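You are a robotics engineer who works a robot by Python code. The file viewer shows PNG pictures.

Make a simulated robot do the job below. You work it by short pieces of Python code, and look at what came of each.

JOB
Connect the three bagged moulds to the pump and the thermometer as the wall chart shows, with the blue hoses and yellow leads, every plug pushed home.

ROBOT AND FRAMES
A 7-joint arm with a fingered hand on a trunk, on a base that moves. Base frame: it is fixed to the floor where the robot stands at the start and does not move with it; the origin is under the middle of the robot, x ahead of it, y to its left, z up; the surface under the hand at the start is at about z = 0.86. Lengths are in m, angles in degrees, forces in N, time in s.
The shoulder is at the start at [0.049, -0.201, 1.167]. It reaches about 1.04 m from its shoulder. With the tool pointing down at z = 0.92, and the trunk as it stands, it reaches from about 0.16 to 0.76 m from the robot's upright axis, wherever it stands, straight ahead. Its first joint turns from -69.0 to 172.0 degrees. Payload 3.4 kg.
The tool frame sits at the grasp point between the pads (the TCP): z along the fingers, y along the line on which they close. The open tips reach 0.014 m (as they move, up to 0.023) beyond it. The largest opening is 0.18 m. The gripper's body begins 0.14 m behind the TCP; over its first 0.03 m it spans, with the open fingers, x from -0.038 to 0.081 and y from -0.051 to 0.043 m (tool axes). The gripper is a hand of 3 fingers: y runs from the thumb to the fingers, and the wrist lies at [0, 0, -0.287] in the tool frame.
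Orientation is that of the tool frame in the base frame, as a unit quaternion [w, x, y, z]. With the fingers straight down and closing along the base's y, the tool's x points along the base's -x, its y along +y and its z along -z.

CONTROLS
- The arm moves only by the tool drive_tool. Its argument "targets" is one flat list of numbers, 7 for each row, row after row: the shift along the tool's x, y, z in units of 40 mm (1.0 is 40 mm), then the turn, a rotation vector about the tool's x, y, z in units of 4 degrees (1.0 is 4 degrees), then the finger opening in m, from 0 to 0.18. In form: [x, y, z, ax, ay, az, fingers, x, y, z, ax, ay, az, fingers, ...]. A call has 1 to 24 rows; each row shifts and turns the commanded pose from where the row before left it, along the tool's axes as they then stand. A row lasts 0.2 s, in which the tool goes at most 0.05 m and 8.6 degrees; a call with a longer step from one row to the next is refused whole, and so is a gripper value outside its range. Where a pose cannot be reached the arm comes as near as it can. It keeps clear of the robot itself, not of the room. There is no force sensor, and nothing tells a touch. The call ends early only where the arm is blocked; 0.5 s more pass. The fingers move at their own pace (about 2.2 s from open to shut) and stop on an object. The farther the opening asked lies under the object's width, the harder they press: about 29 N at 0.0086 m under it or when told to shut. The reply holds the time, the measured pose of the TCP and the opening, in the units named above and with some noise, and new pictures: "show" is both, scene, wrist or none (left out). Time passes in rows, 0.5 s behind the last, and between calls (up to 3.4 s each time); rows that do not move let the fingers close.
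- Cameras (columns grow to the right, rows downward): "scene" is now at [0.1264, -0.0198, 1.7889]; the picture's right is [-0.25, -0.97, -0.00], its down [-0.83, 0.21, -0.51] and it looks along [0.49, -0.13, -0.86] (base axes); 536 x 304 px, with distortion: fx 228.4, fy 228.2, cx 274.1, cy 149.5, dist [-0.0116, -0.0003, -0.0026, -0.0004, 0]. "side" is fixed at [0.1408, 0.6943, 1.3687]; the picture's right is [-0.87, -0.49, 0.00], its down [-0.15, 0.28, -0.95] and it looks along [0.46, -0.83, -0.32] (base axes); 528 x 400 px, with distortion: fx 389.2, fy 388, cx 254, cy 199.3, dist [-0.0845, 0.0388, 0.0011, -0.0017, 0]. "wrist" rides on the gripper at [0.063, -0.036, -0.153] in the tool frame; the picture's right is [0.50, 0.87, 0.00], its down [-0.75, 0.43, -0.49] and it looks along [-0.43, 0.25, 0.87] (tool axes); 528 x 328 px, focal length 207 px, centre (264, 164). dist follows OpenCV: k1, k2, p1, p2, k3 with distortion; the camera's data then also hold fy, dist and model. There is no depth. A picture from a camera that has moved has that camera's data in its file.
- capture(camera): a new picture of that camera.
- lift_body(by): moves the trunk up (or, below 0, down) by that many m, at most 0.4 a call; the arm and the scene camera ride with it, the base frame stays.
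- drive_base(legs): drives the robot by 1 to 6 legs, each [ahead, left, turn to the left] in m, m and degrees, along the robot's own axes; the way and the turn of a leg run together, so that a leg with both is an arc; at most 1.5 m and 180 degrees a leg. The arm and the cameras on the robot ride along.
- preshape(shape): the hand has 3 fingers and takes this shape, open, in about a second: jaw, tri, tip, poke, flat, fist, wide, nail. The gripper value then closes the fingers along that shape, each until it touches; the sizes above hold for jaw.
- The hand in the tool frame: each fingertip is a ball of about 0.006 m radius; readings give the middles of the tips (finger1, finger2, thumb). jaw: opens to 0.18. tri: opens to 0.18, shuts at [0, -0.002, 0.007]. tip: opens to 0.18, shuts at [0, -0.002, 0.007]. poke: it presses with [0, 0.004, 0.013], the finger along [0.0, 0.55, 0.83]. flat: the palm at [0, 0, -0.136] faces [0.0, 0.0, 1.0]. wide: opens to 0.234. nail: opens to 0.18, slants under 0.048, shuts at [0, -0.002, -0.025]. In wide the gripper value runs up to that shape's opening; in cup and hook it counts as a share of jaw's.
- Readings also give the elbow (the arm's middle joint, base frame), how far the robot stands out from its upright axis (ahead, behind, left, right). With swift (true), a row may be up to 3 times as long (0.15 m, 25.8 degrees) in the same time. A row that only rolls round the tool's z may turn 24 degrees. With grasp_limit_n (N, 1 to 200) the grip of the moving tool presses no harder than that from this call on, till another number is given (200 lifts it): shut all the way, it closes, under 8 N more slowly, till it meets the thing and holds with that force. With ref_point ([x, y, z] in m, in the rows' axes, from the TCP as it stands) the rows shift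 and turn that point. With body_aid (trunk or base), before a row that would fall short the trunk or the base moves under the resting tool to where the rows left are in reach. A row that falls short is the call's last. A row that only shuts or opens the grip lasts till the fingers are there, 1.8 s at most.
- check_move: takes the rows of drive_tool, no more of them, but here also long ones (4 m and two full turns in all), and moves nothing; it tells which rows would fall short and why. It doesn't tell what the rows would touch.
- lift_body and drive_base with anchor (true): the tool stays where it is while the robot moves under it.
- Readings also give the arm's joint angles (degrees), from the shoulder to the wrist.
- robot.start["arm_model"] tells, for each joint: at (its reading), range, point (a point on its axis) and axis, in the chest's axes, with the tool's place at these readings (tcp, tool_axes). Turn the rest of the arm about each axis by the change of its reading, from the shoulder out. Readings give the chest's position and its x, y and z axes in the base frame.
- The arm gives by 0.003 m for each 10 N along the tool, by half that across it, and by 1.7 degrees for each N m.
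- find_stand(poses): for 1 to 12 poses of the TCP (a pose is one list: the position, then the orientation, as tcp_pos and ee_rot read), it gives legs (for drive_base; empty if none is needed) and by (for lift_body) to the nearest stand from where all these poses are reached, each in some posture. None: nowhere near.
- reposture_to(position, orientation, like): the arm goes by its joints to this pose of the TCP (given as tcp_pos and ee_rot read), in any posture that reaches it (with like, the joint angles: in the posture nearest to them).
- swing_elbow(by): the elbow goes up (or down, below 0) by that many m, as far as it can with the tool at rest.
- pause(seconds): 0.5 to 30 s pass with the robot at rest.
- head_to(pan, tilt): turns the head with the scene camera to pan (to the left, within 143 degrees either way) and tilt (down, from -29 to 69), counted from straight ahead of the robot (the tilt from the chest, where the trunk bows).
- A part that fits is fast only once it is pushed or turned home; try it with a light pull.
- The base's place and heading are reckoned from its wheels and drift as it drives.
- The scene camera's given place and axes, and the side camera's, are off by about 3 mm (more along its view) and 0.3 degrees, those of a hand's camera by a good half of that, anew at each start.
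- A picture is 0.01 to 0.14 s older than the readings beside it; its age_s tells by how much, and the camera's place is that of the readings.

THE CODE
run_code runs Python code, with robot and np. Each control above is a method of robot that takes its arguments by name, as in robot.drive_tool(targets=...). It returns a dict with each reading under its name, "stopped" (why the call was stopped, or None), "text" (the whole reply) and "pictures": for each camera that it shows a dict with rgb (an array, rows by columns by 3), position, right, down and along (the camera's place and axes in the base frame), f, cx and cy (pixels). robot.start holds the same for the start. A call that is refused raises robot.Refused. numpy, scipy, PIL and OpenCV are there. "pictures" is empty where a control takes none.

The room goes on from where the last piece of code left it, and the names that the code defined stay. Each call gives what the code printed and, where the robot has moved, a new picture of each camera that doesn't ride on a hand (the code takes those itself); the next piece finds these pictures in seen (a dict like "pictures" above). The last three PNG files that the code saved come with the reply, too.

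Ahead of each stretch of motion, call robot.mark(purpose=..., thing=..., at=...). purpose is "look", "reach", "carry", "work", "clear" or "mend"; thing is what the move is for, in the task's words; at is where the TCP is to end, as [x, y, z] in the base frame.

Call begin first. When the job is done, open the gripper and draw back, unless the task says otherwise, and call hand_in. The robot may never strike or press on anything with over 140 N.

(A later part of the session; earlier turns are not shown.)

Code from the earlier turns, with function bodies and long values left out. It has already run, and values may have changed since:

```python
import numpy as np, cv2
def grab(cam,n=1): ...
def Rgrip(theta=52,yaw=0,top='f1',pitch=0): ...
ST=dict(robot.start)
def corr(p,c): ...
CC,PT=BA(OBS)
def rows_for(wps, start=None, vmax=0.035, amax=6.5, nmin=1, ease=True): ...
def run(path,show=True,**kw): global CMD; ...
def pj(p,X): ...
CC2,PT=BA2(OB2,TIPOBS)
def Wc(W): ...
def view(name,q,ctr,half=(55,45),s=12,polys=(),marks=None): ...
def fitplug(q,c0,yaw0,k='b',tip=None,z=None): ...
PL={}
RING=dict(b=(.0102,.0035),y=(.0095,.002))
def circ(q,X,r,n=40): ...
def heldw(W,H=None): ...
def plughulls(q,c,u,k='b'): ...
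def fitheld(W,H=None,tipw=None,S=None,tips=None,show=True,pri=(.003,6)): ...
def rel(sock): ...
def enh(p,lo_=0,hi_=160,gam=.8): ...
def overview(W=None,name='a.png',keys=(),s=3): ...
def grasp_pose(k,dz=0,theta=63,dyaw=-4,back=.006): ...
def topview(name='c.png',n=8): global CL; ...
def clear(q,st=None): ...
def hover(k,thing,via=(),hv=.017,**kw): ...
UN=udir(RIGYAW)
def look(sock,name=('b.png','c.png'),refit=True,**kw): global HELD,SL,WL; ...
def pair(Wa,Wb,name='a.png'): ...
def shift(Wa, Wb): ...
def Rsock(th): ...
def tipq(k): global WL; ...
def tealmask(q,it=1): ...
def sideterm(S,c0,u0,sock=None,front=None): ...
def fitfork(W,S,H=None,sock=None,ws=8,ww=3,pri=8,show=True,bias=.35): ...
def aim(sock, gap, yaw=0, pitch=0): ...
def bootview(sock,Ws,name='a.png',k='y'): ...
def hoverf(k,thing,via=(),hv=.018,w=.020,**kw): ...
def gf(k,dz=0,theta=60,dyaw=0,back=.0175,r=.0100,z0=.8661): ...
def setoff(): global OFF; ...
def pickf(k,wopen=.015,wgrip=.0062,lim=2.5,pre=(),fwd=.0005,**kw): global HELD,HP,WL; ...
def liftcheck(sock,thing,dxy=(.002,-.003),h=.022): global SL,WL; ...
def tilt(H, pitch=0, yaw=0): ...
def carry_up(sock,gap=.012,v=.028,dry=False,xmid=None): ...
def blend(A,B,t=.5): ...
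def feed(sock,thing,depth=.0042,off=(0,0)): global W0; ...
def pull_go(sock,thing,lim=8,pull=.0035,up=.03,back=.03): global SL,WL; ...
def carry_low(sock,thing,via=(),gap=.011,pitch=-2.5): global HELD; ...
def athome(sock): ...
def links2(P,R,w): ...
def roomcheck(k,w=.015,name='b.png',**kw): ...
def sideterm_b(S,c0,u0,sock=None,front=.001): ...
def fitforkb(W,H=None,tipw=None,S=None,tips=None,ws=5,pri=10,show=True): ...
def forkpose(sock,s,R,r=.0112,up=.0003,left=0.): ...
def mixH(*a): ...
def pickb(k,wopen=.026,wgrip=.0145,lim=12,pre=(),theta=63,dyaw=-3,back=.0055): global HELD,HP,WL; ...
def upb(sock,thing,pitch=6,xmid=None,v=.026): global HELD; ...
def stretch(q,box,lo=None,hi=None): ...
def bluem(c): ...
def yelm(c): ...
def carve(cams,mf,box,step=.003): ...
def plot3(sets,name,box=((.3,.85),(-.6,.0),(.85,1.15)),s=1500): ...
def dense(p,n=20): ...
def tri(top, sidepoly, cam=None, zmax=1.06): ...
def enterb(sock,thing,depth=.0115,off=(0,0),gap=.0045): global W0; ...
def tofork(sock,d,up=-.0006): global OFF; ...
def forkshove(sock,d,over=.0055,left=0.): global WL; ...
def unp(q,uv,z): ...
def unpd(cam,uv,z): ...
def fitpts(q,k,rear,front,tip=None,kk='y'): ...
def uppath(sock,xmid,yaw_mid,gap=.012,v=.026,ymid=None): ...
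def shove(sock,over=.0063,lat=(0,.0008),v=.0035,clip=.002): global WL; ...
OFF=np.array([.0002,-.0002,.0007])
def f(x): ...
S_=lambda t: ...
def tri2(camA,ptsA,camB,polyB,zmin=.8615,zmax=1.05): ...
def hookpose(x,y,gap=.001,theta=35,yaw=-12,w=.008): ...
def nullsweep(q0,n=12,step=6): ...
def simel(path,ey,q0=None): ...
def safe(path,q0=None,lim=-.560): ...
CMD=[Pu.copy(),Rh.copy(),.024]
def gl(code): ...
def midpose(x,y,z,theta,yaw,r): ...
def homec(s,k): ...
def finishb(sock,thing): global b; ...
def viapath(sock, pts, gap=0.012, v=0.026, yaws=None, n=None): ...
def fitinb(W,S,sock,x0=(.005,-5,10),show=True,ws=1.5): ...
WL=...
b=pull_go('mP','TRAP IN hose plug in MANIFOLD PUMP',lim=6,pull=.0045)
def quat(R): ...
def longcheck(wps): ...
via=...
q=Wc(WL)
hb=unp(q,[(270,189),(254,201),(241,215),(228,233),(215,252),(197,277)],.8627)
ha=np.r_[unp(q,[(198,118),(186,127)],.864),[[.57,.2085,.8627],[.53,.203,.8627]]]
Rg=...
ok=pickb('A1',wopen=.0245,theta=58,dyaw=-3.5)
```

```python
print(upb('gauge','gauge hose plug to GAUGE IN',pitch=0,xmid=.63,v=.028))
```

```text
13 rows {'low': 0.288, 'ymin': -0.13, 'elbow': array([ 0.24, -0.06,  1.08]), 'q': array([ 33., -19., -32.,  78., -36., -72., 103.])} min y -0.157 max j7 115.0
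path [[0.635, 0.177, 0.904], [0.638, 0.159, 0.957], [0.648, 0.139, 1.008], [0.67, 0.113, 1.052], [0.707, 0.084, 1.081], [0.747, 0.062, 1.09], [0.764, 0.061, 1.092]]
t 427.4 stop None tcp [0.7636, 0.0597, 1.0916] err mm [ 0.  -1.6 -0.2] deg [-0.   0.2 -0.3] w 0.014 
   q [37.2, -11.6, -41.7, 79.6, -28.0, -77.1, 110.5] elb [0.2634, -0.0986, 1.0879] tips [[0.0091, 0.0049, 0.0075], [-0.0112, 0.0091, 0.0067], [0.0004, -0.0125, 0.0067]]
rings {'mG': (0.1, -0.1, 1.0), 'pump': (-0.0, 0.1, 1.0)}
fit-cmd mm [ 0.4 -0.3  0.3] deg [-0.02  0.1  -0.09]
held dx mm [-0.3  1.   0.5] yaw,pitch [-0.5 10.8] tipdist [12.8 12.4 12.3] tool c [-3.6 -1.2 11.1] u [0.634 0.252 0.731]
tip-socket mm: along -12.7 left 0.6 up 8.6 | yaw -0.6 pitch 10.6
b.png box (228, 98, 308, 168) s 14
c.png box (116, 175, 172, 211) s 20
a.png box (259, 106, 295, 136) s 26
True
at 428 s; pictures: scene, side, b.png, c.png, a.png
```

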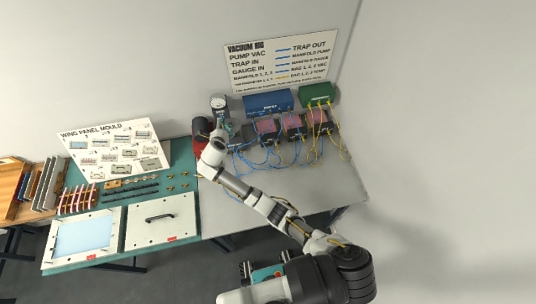

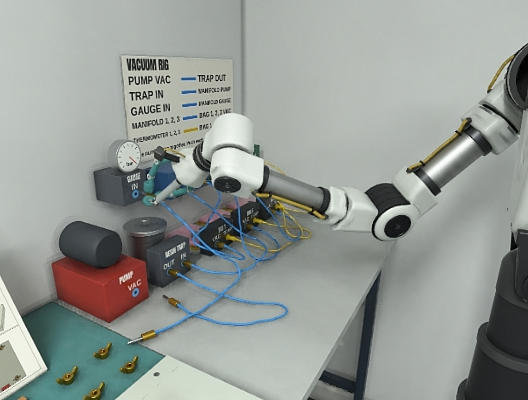

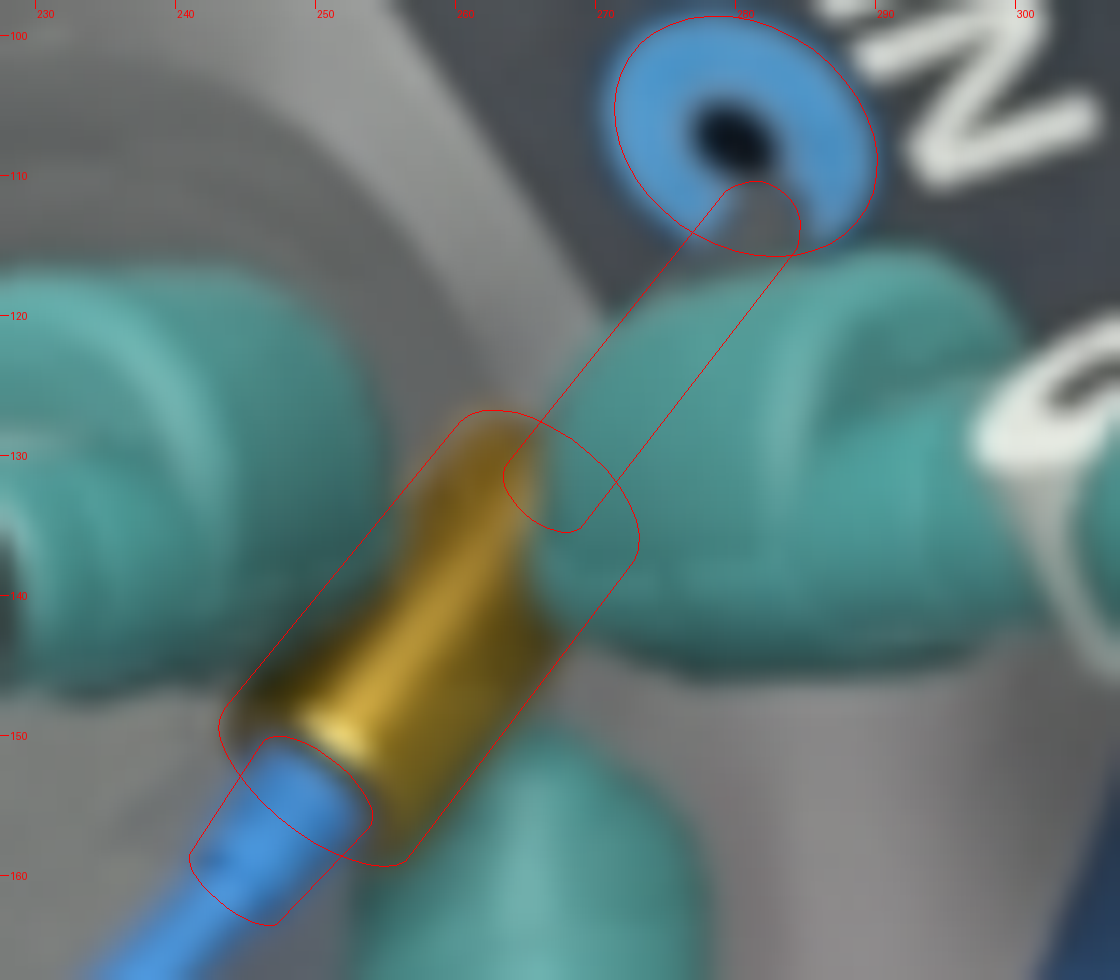

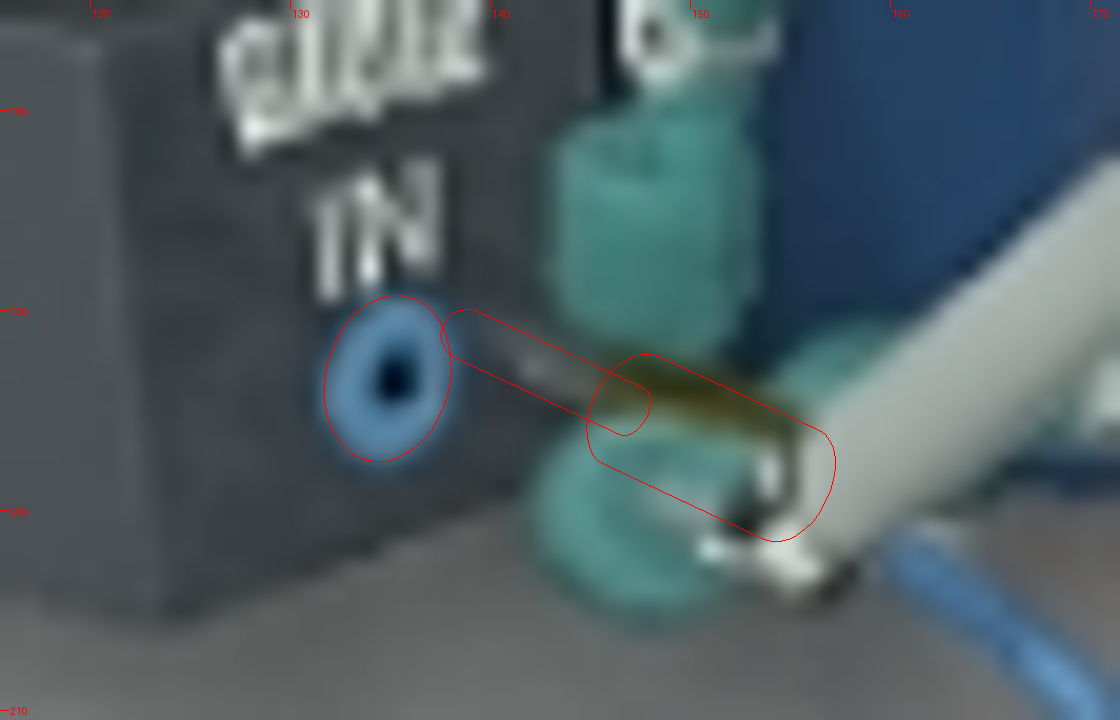

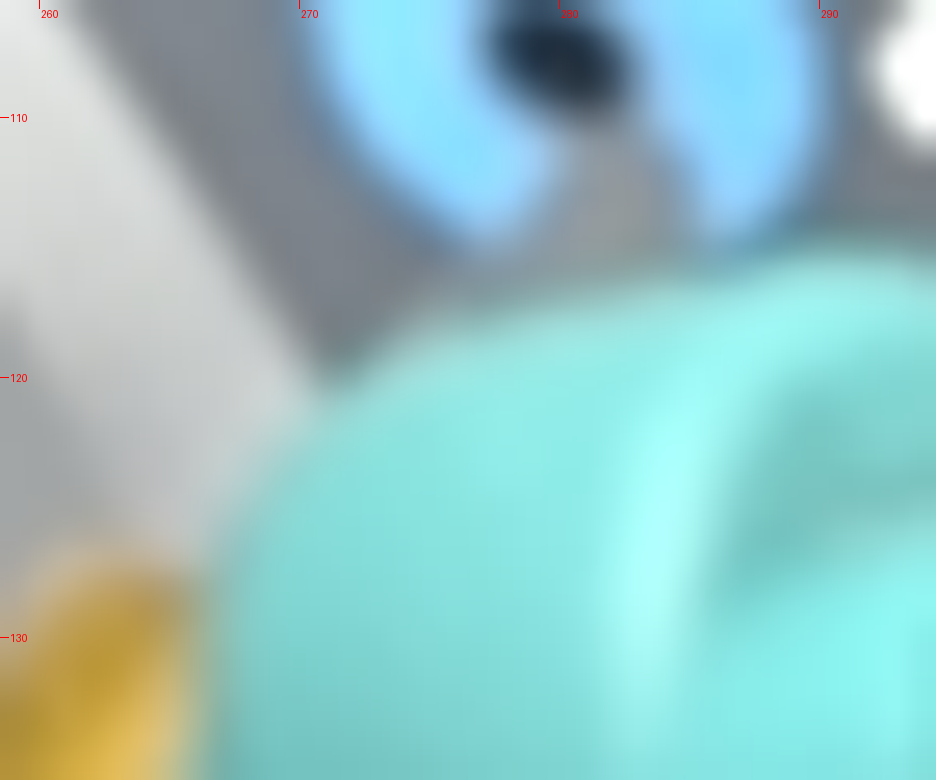

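```python
HELD=fitheld(WL,tipw=(282.0,113.4),pri=(.002,2.5)); rel('gauge')
Pa,Ra=aim('gauge',.0045);print(np.degrees(np.arccos(-Ra[2,2])),safe(rows_for([(Pa,Ra,.0145),(Pa+UN*.016,Ra,.0145)])))
q=Wc(WL);view('a.png',enh(q,0,170),(279,116),(14,12),34,polys=plughulls(q,*heldw(WL),'b')[1:2]+[circ(q,PT['gauge'],RING['b'][0])])
```

```text
held dx mm [0.  0.  0.1] yaw,pitch [0.2 0.8] tipdist [12.6 12.4 12.3] tool c [-3.5 -1.1 11.1] u [0.644 0.255 0.722]
tip-socket mm: along -12.8 left 0.8 up 9.2 | yaw -0.5 pitch 11.4
pred {'low': 0.338, 'ymin': -0.151, 'elbow': array([ 0.3 , -0.08,  1.13]), 'q': array([ 46., -15., -36.,  70., -17., -83., 104.])} min y -0.168 low 0.295
46.819890038385644 True
a.png box (265, 104, 293, 128) s 34
at 428 s; pictures: a.png
```

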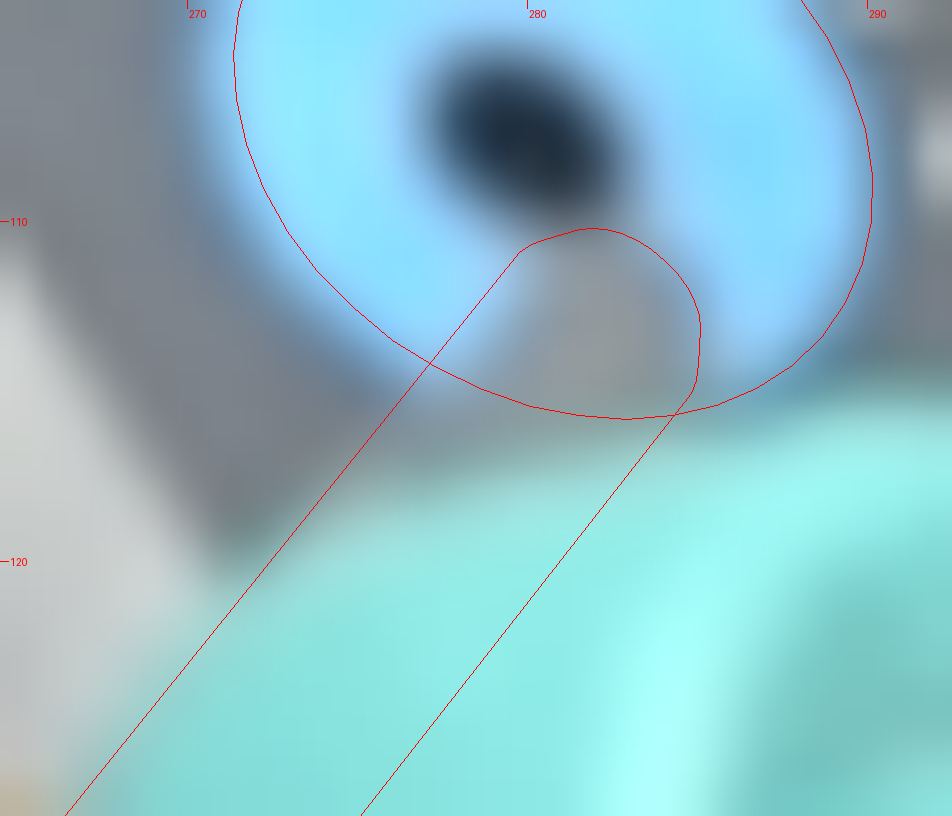

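```python
Pa,Ra=aim('gauge',.007);robot.mark(purpose='carry',thing='gauge hose plug to GAUGE IN',at=Pa.tolist())
run(rows_for([(Pa,Ra,CMD[2],.006)],amax=4.5));look('gauge',pri=(.002,3.));q=Wc(WL);view('a.png',enh(q,0,170),(281,116),(14,12),34,polys=plughulls(q,*heldw(WL),'b')[1:2]+[circ(q,PT['gauge'],RING['b'][0])])
```

```text
t 429.0 stop None tcp [0.7718, 0.059, 1.093] err mm [ 1.4 -1.1  0.9] deg [-0.1  0.1  0.4] w 0.0154 
   q [45.0, -12.7, -39.6, 75.4, -15.4, -86.2, 105.5] elb [0.3005, -0.0965, 1.1229] tips [[0.0122, 0.0068, 0.0072], [-0.0123, 0.0064, 0.0075], [-0.0003, -0.014, 0.0066]]
rings {'gauge': (0.1, 0.0, 1.03), 'mG': (-0.3, -0.1, 1.0)}
fit-cmd mm [ 0.5 -0.4  0.1] deg [0.06 0.1  0.18]
held dx mm [  4.1   5.8 -20.5] yaw,pitch [2.5 0.5] tipdist [36.3 25.8 22.1] tool c [-10.9 -13.   27.6] u [0.669 0.219 0.711]
tip-socket mm: along -2.8 left 7.8 up -20.3 | yaw 2.8 pitch 0.6
b.png box (228, 98, 308, 168) s 14
c.png box (116, 175, 172, 211) s 20
a.png box (267, 104, 295, 128) s 34
at 429 s; pictures: scene, side, b.png, c.png, a.png
```

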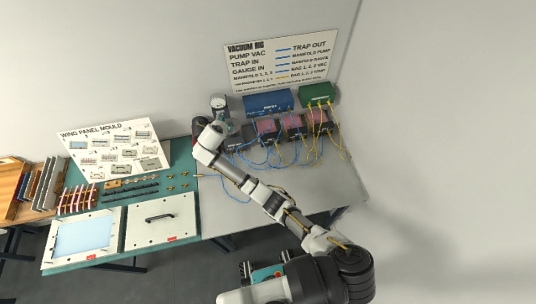

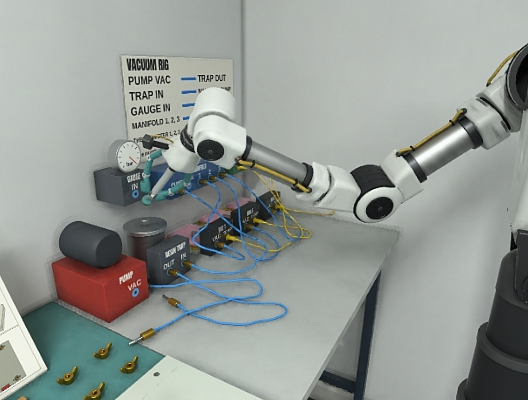

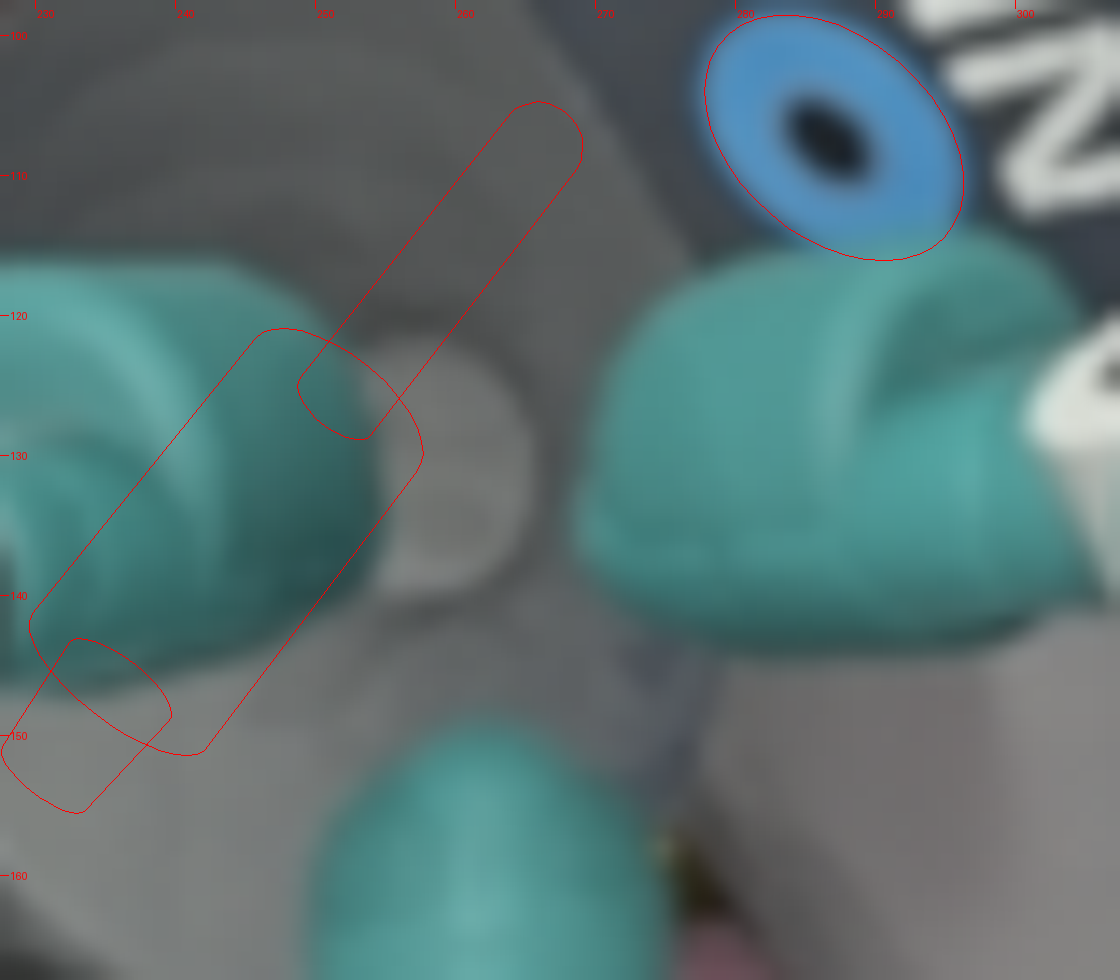

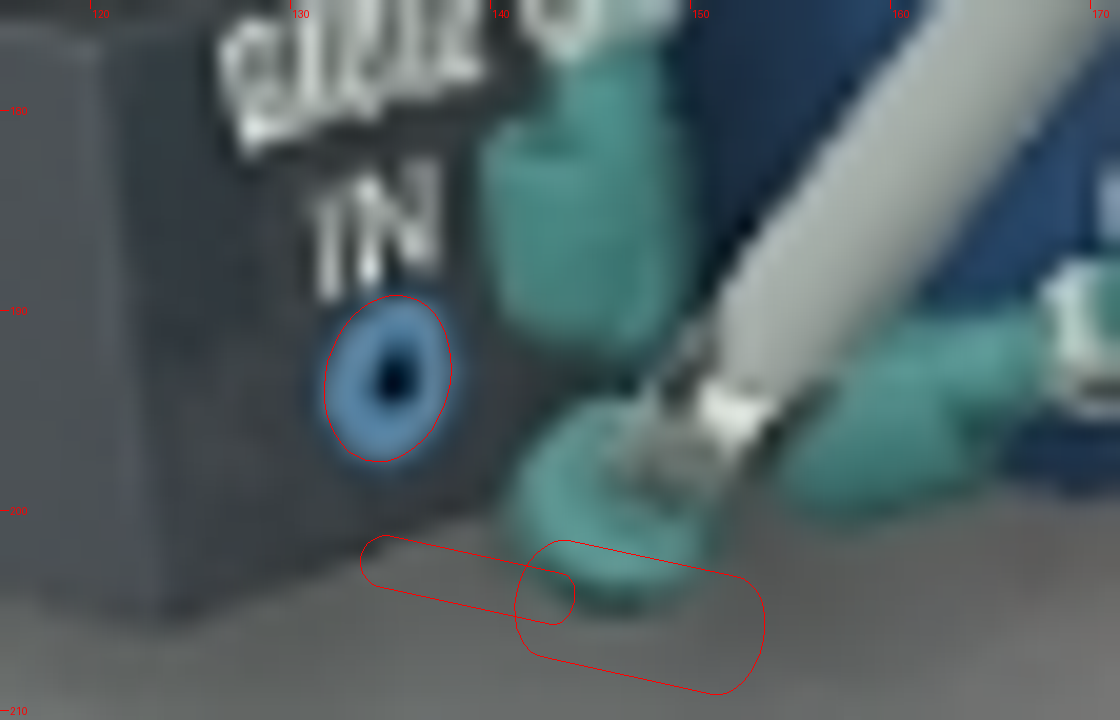

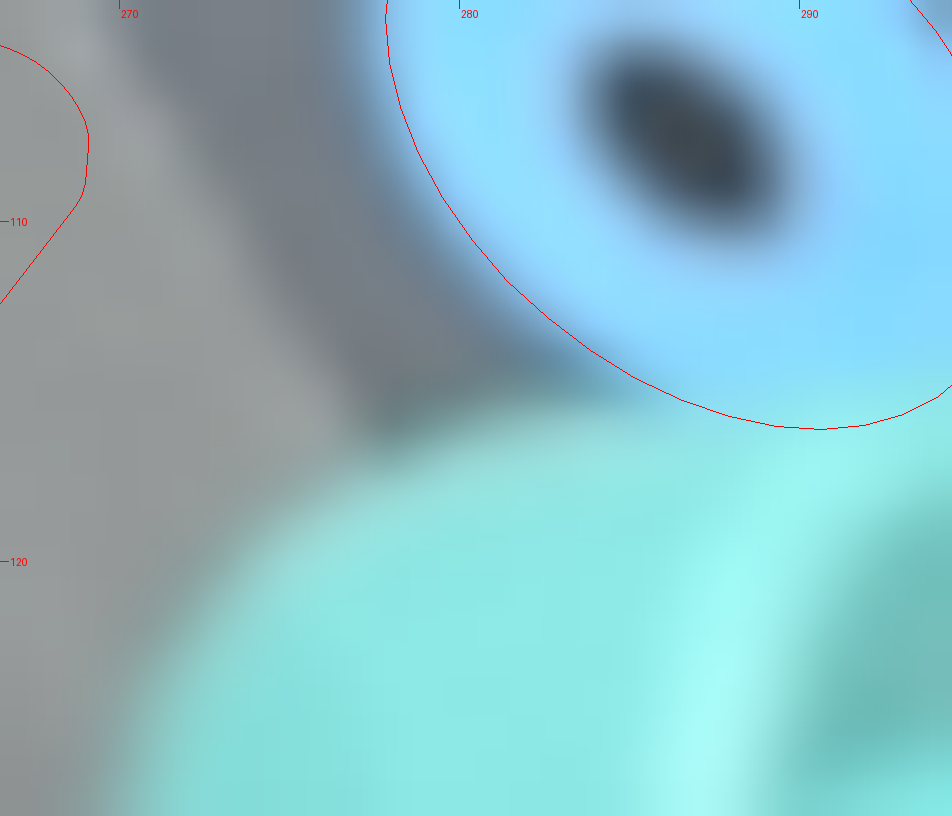

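```python
SL=corr(grab('side',16),CC['side']);view('a.png',SL,(185,295),(125,100),6);topview('c.png');overview(name='b.png')
```

```text
a.png box (60, 195, 310, 395) s 6
b.png box (0, 0, 528, 328) s 3
at 429 s; pictures: a.png, c.png, b.png
```

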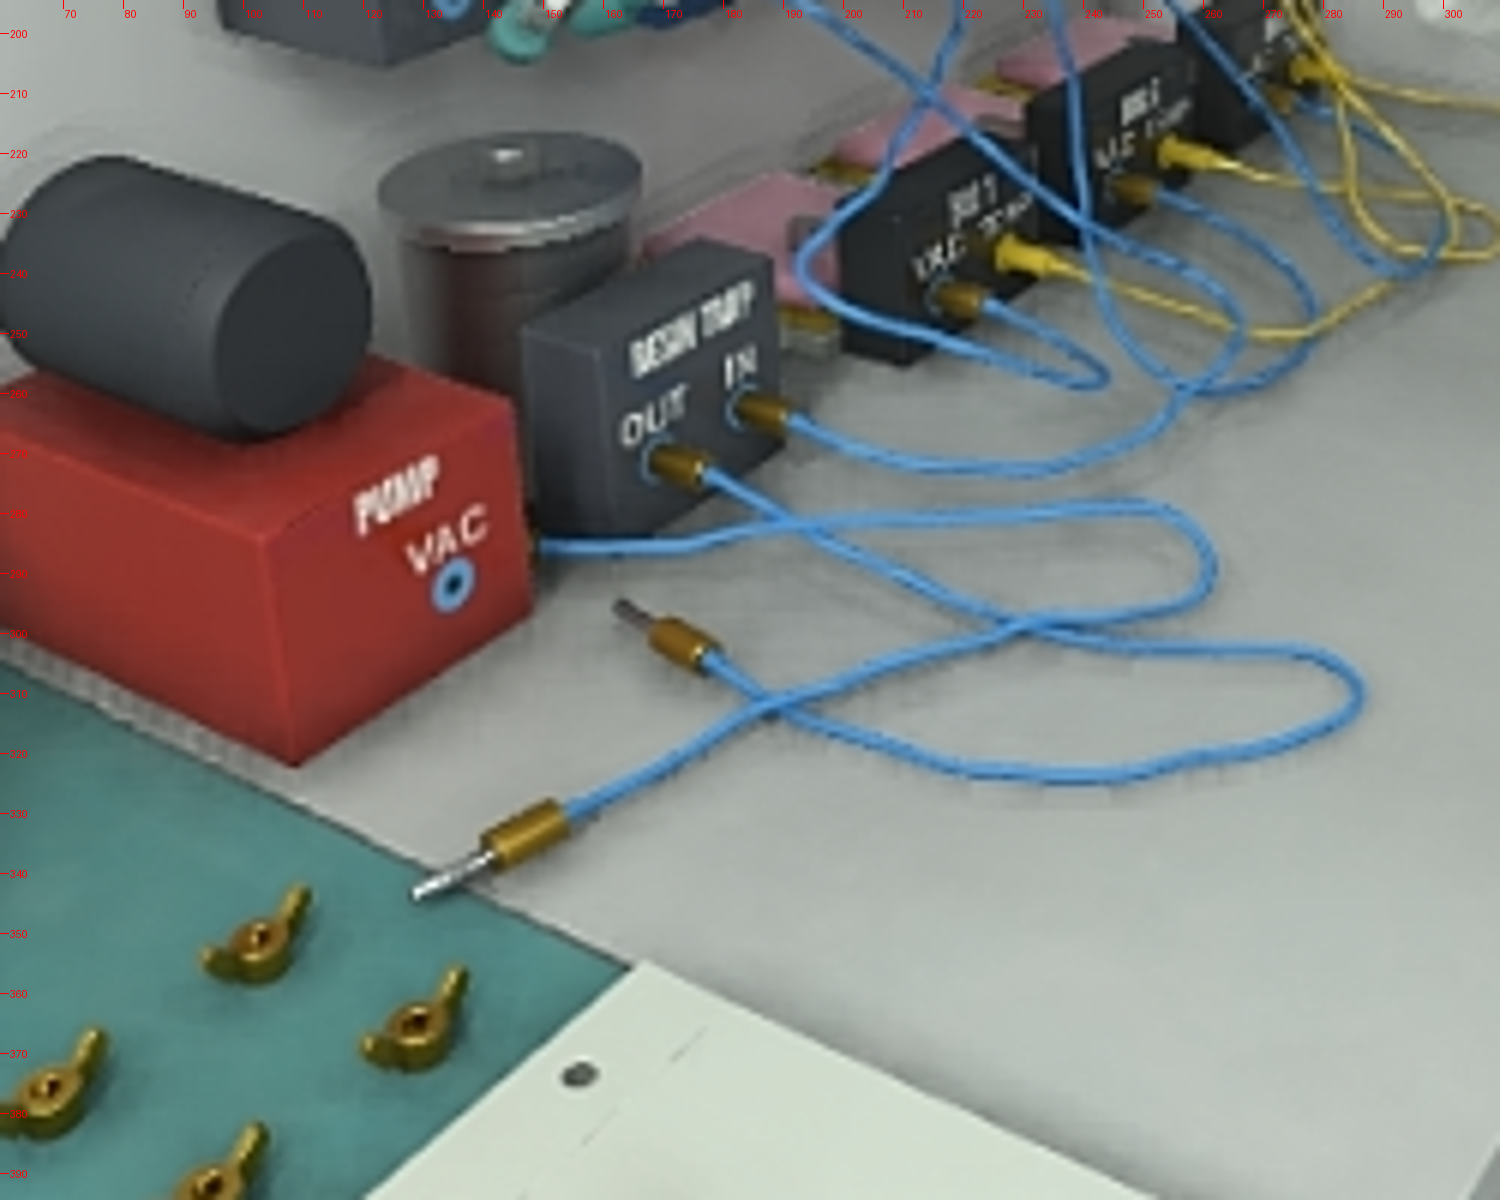

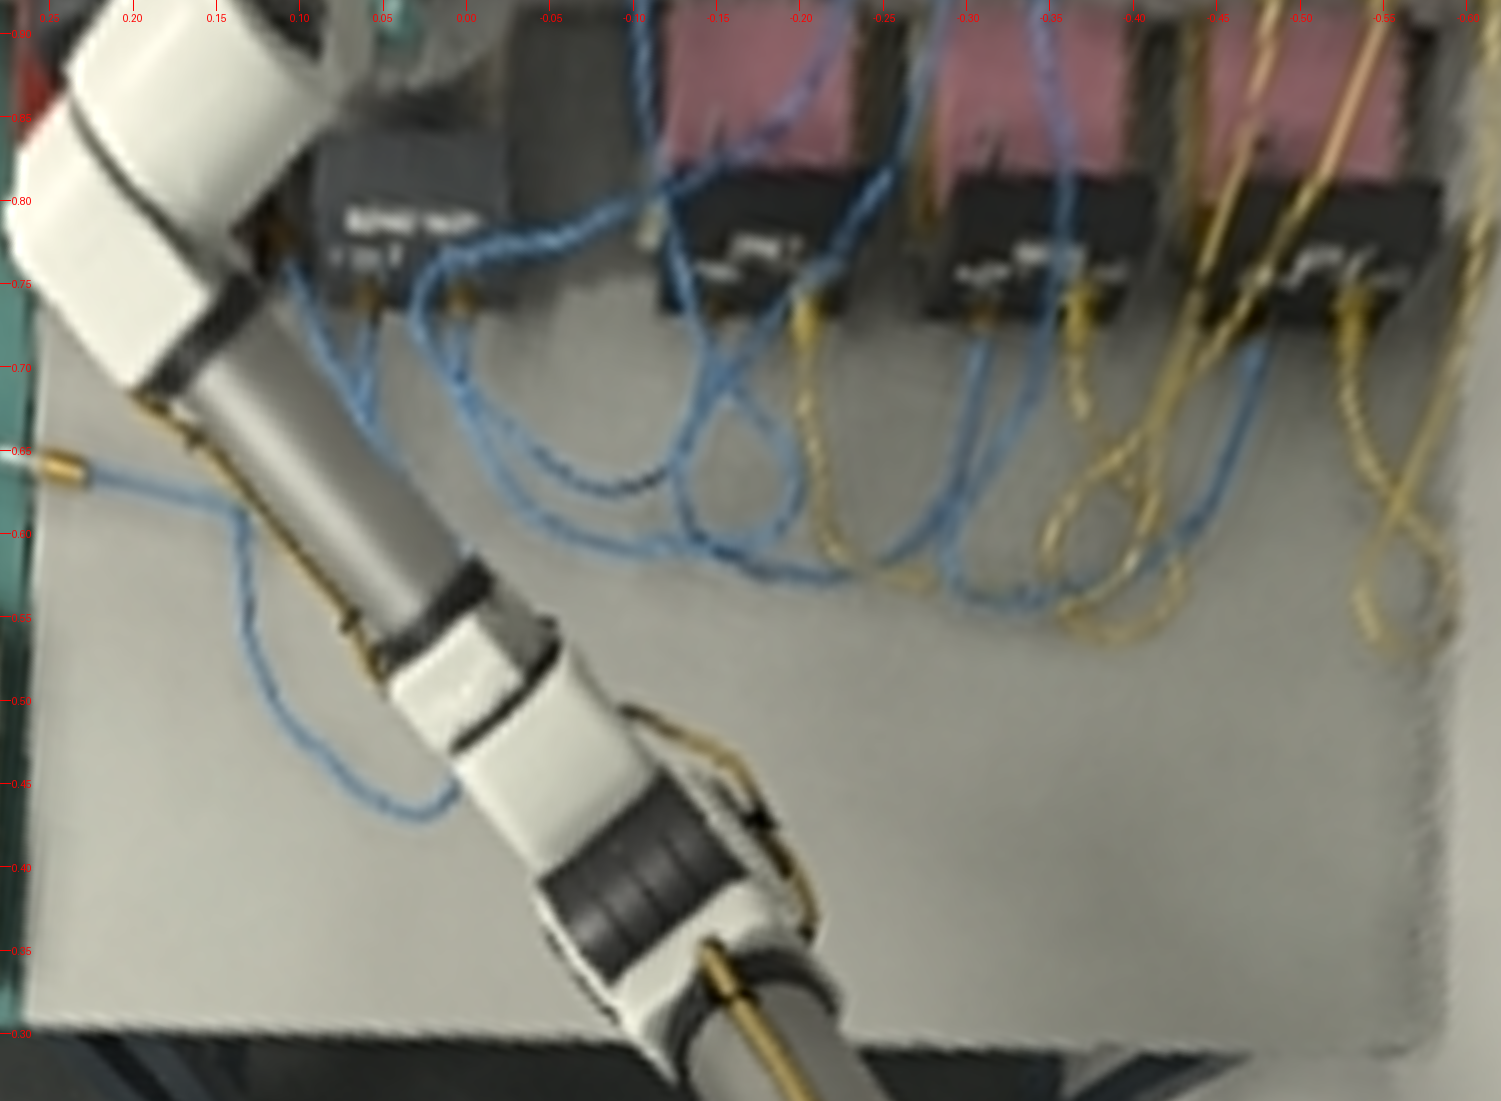

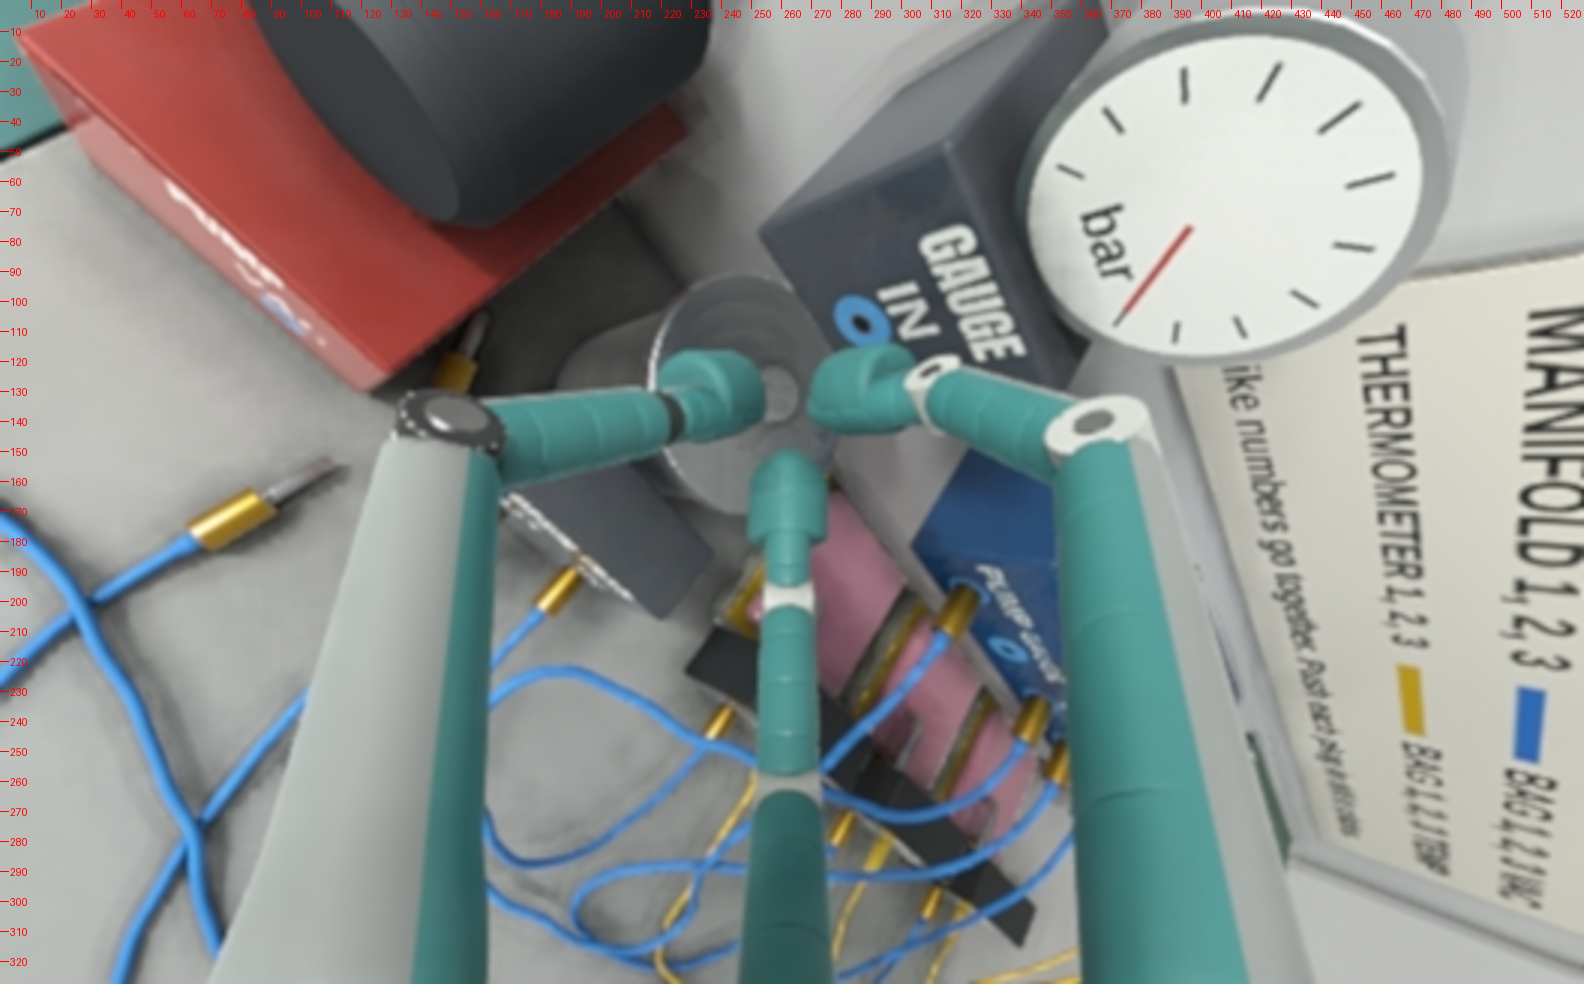

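```python
q=Wc(WL)
print('A side',unpd(SL,[(230,280),(248,279),(257,282),(261,289),(255,295),(245,297)],.864).round(3).tolist())
print('A left leg',unpd(SL,[(232,298),(210,305),(187,312),(170,323),(155,330)],.866).round(3).tolist())
print('A wrist',unp(q,[(73,315),(66,295),(64,275),(45,237),(27,202),(10,180)],.866).round(3).tolist())
print('B',unpd(SL,[(215,292),(232,298),(250,302),(275,303),(285,310),(275,318),(245,324),(220,323),(195,315)],.863).round(3).tolist())
print('A1',unp(q,[(152,123),(160,107)],.867).round(3).tolist());PL['A0']=fitplug(SL,np.array([.64,.24,.8671]),77.,k='b');print(PL['A0'])
DL,e=tri([(660,195),(560,235),(450,260),(418,310),(460,380),(520,450),(600,490)],[(218,200),(213,211),(207,224),(198,232),(193,239),(198,246),(215,251),(235,257),(243,257),(232,249),(224,245)]);print(np.c_[DL,e].round(3))
CLp,e=tri([(462,340),(480,440),(530,515),(620,548),(740,545),(795,490),(740,390)],[(190,263),(205,270),(230,273),(250,267),(262,255),(266,248),(258,240),(240,231),(215,211)]);print(np.c_[CLp,e].round(3))
```

```text
A side [[0.611, -0.027, 0.864], [0.574, -0.053, 0.864], [0.547, -0.051, 0.864], [0.523, -0.028, 0.864], [0.523, 0.003, 0.864], [0.539, 0.022, 0.864]]
A left leg [[0.562, 0.043, 0.866], [0.589, 0.091, 0.866], [0.617, 0.138, 0.866], [0.624, 0.187, 0.866], [0.635, 0.22, 0.866]]
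A wrist [[0.524, 0.005, 0.866], [0.542, 0.029, 0.866], [0.56, 0.048, 0.866], [0.588, 0.095, 0.866], [0.612, 0.136, 0.866], [0.623, 0.162, 0.866]]
B [[0.613, 0.037, 0.863], [0.564, 0.039, 0.863], [0.52, 0.032, 0.863], [0.468, 0.008, 0.863], [0.437, 0.022, 0.863], [0.443, 0.059, 0.863], [0.488, 0.108, 0.863], [0.536, 0.131, 0.863], [0.598, 0.135, 0.863]]
A1 [[0.777, 0.111, 0.867], [0.804, 0.12, 0.867]]
(array([0.6385, 0.2369, 0.8671]), np.float64(76.03897579961357))
[[ 0.728 -0.106  0.976  0.042]
 [ 0.7   -0.052  0.985  0.069]
 [ 0.695  0.007  0.972  0.248]
 [ 0.669  0.025  0.97   0.12 ]
 [ 0.642  0.002  0.952  0.171]
 [ 0.615 -0.031  0.93   0.431]
 [ 0.603 -0.078  0.908  0.074]]
[[ 0.697  0.002  0.896  0.299]
 [ 0.642 -0.008  0.889  0.265]
 [ 0.599 -0.038  0.887  0.156]
 [ 0.579 -0.09   0.89   0.114]
 [ 0.574 -0.159  0.904  1.871]
 [ 0.609 -0.192  0.897  0.183]
 [ 0.645 -0.155  0.937  0.293]]
at 429 s; pictures: none, as the robot has not moved
```

```python
print(ST.keys() if hasattr(ST,'keys') else ST)
print(CMD)
topview('tv.png')
```

```text
dict_keys(['stopped', 'text', 'clock', 'tcp_pos', 'ee_rot', 'width', 'shape', 'fingertips', 'joint angles', 'elbow', "joints allow a turn about the tool's z of", 'trunk travel left (down, up)', 'robot x, y, heading', 'stands out', 'chest position', 'chest axes', 'head pan, tilt'])
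[array([0.7704, 0.0601, 1.0921]), array([[ 0.6507,  0.2358,  0.7218],
       [ 0.4386, -0.8927, -0.1038],
       [ 0.6198,  0.3841, -0.6843]]), 0.0145]
at 429 s; pictures: tv.png
```

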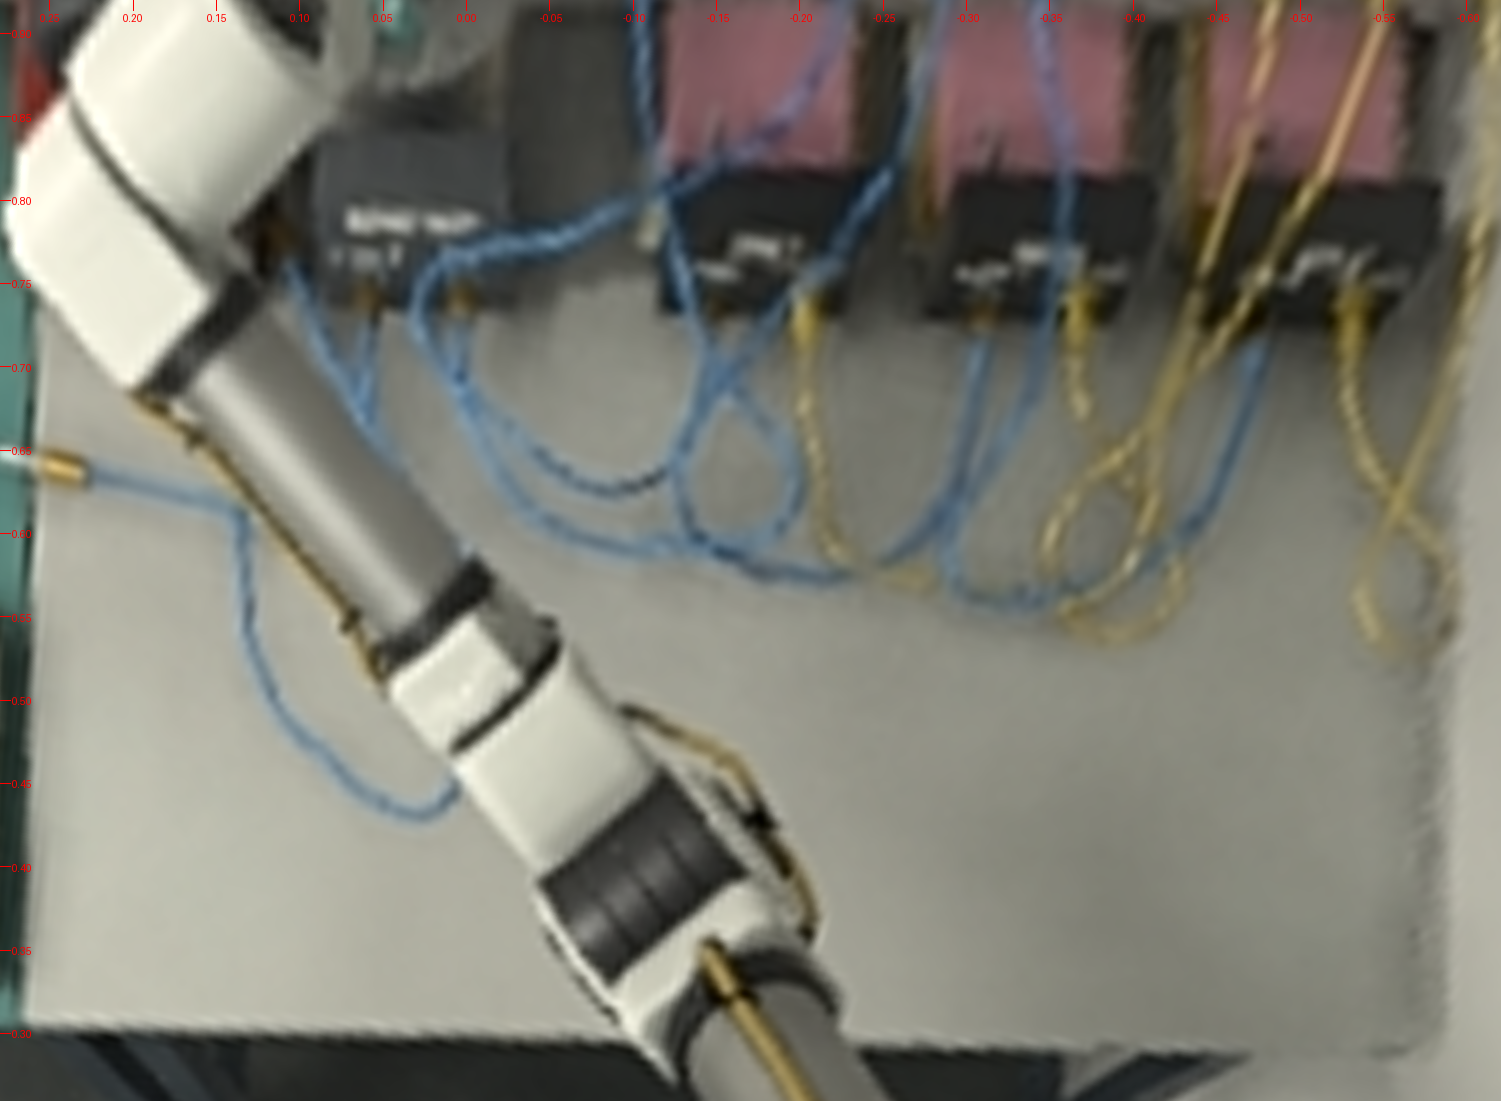

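```python
overview()
```

```text
a.png box (0, 0, 528, 328) s 3
at 429 s; pictures: a.png
```

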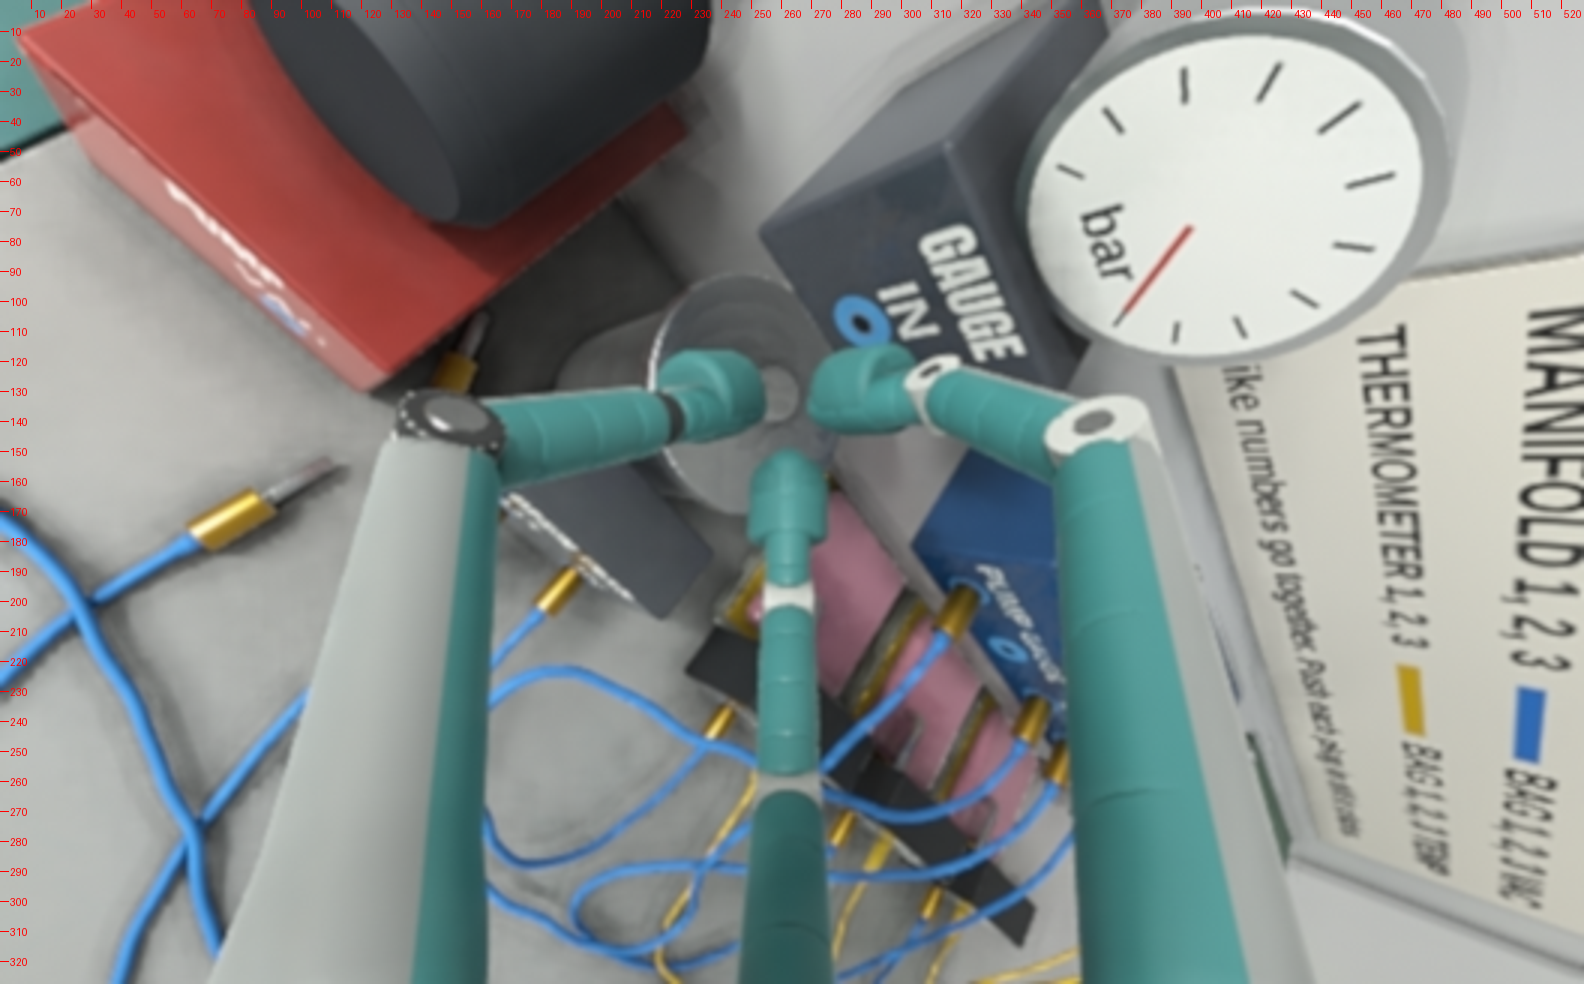

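```python
SL=corr(grab('side',8),CC['side'])
HA=np.array([(.775,.111),(.70,.072),(.67,.06),(.611,-.027),(.574,-.053),(.547,-.051),(.523,-.028),(.523,.003),(.54,.025),(.562,.045),(.589,.093),(.615,.137),(.6385,.2369)])
HA3=np.c_[HA,np.full(len(HA),.864)]
h=pj(SL,HA3)
print(h.round())
view('b.png',SL,(200,290),(130,100),6,polys=[np.r_[h,h[::-1]]])
view('c.png',SL,(200,290),(130,100),6)
```

```text
[[143. 288.]
 [177. 289.]
 [190. 290.]
 [230. 280.]
 [248. 279.]
 [257. 282.]
 [261. 289.]
 [255. 295.]
 [244. 298.]
 [231. 299.]
 [210. 306.]
 [188. 313.]
 [148. 335.]]
b.png box (70, 190, 330, 390) s 6
c.png box (70, 190, 330, 390) s 6
at 429 s; pictures: b.png, c.png
```

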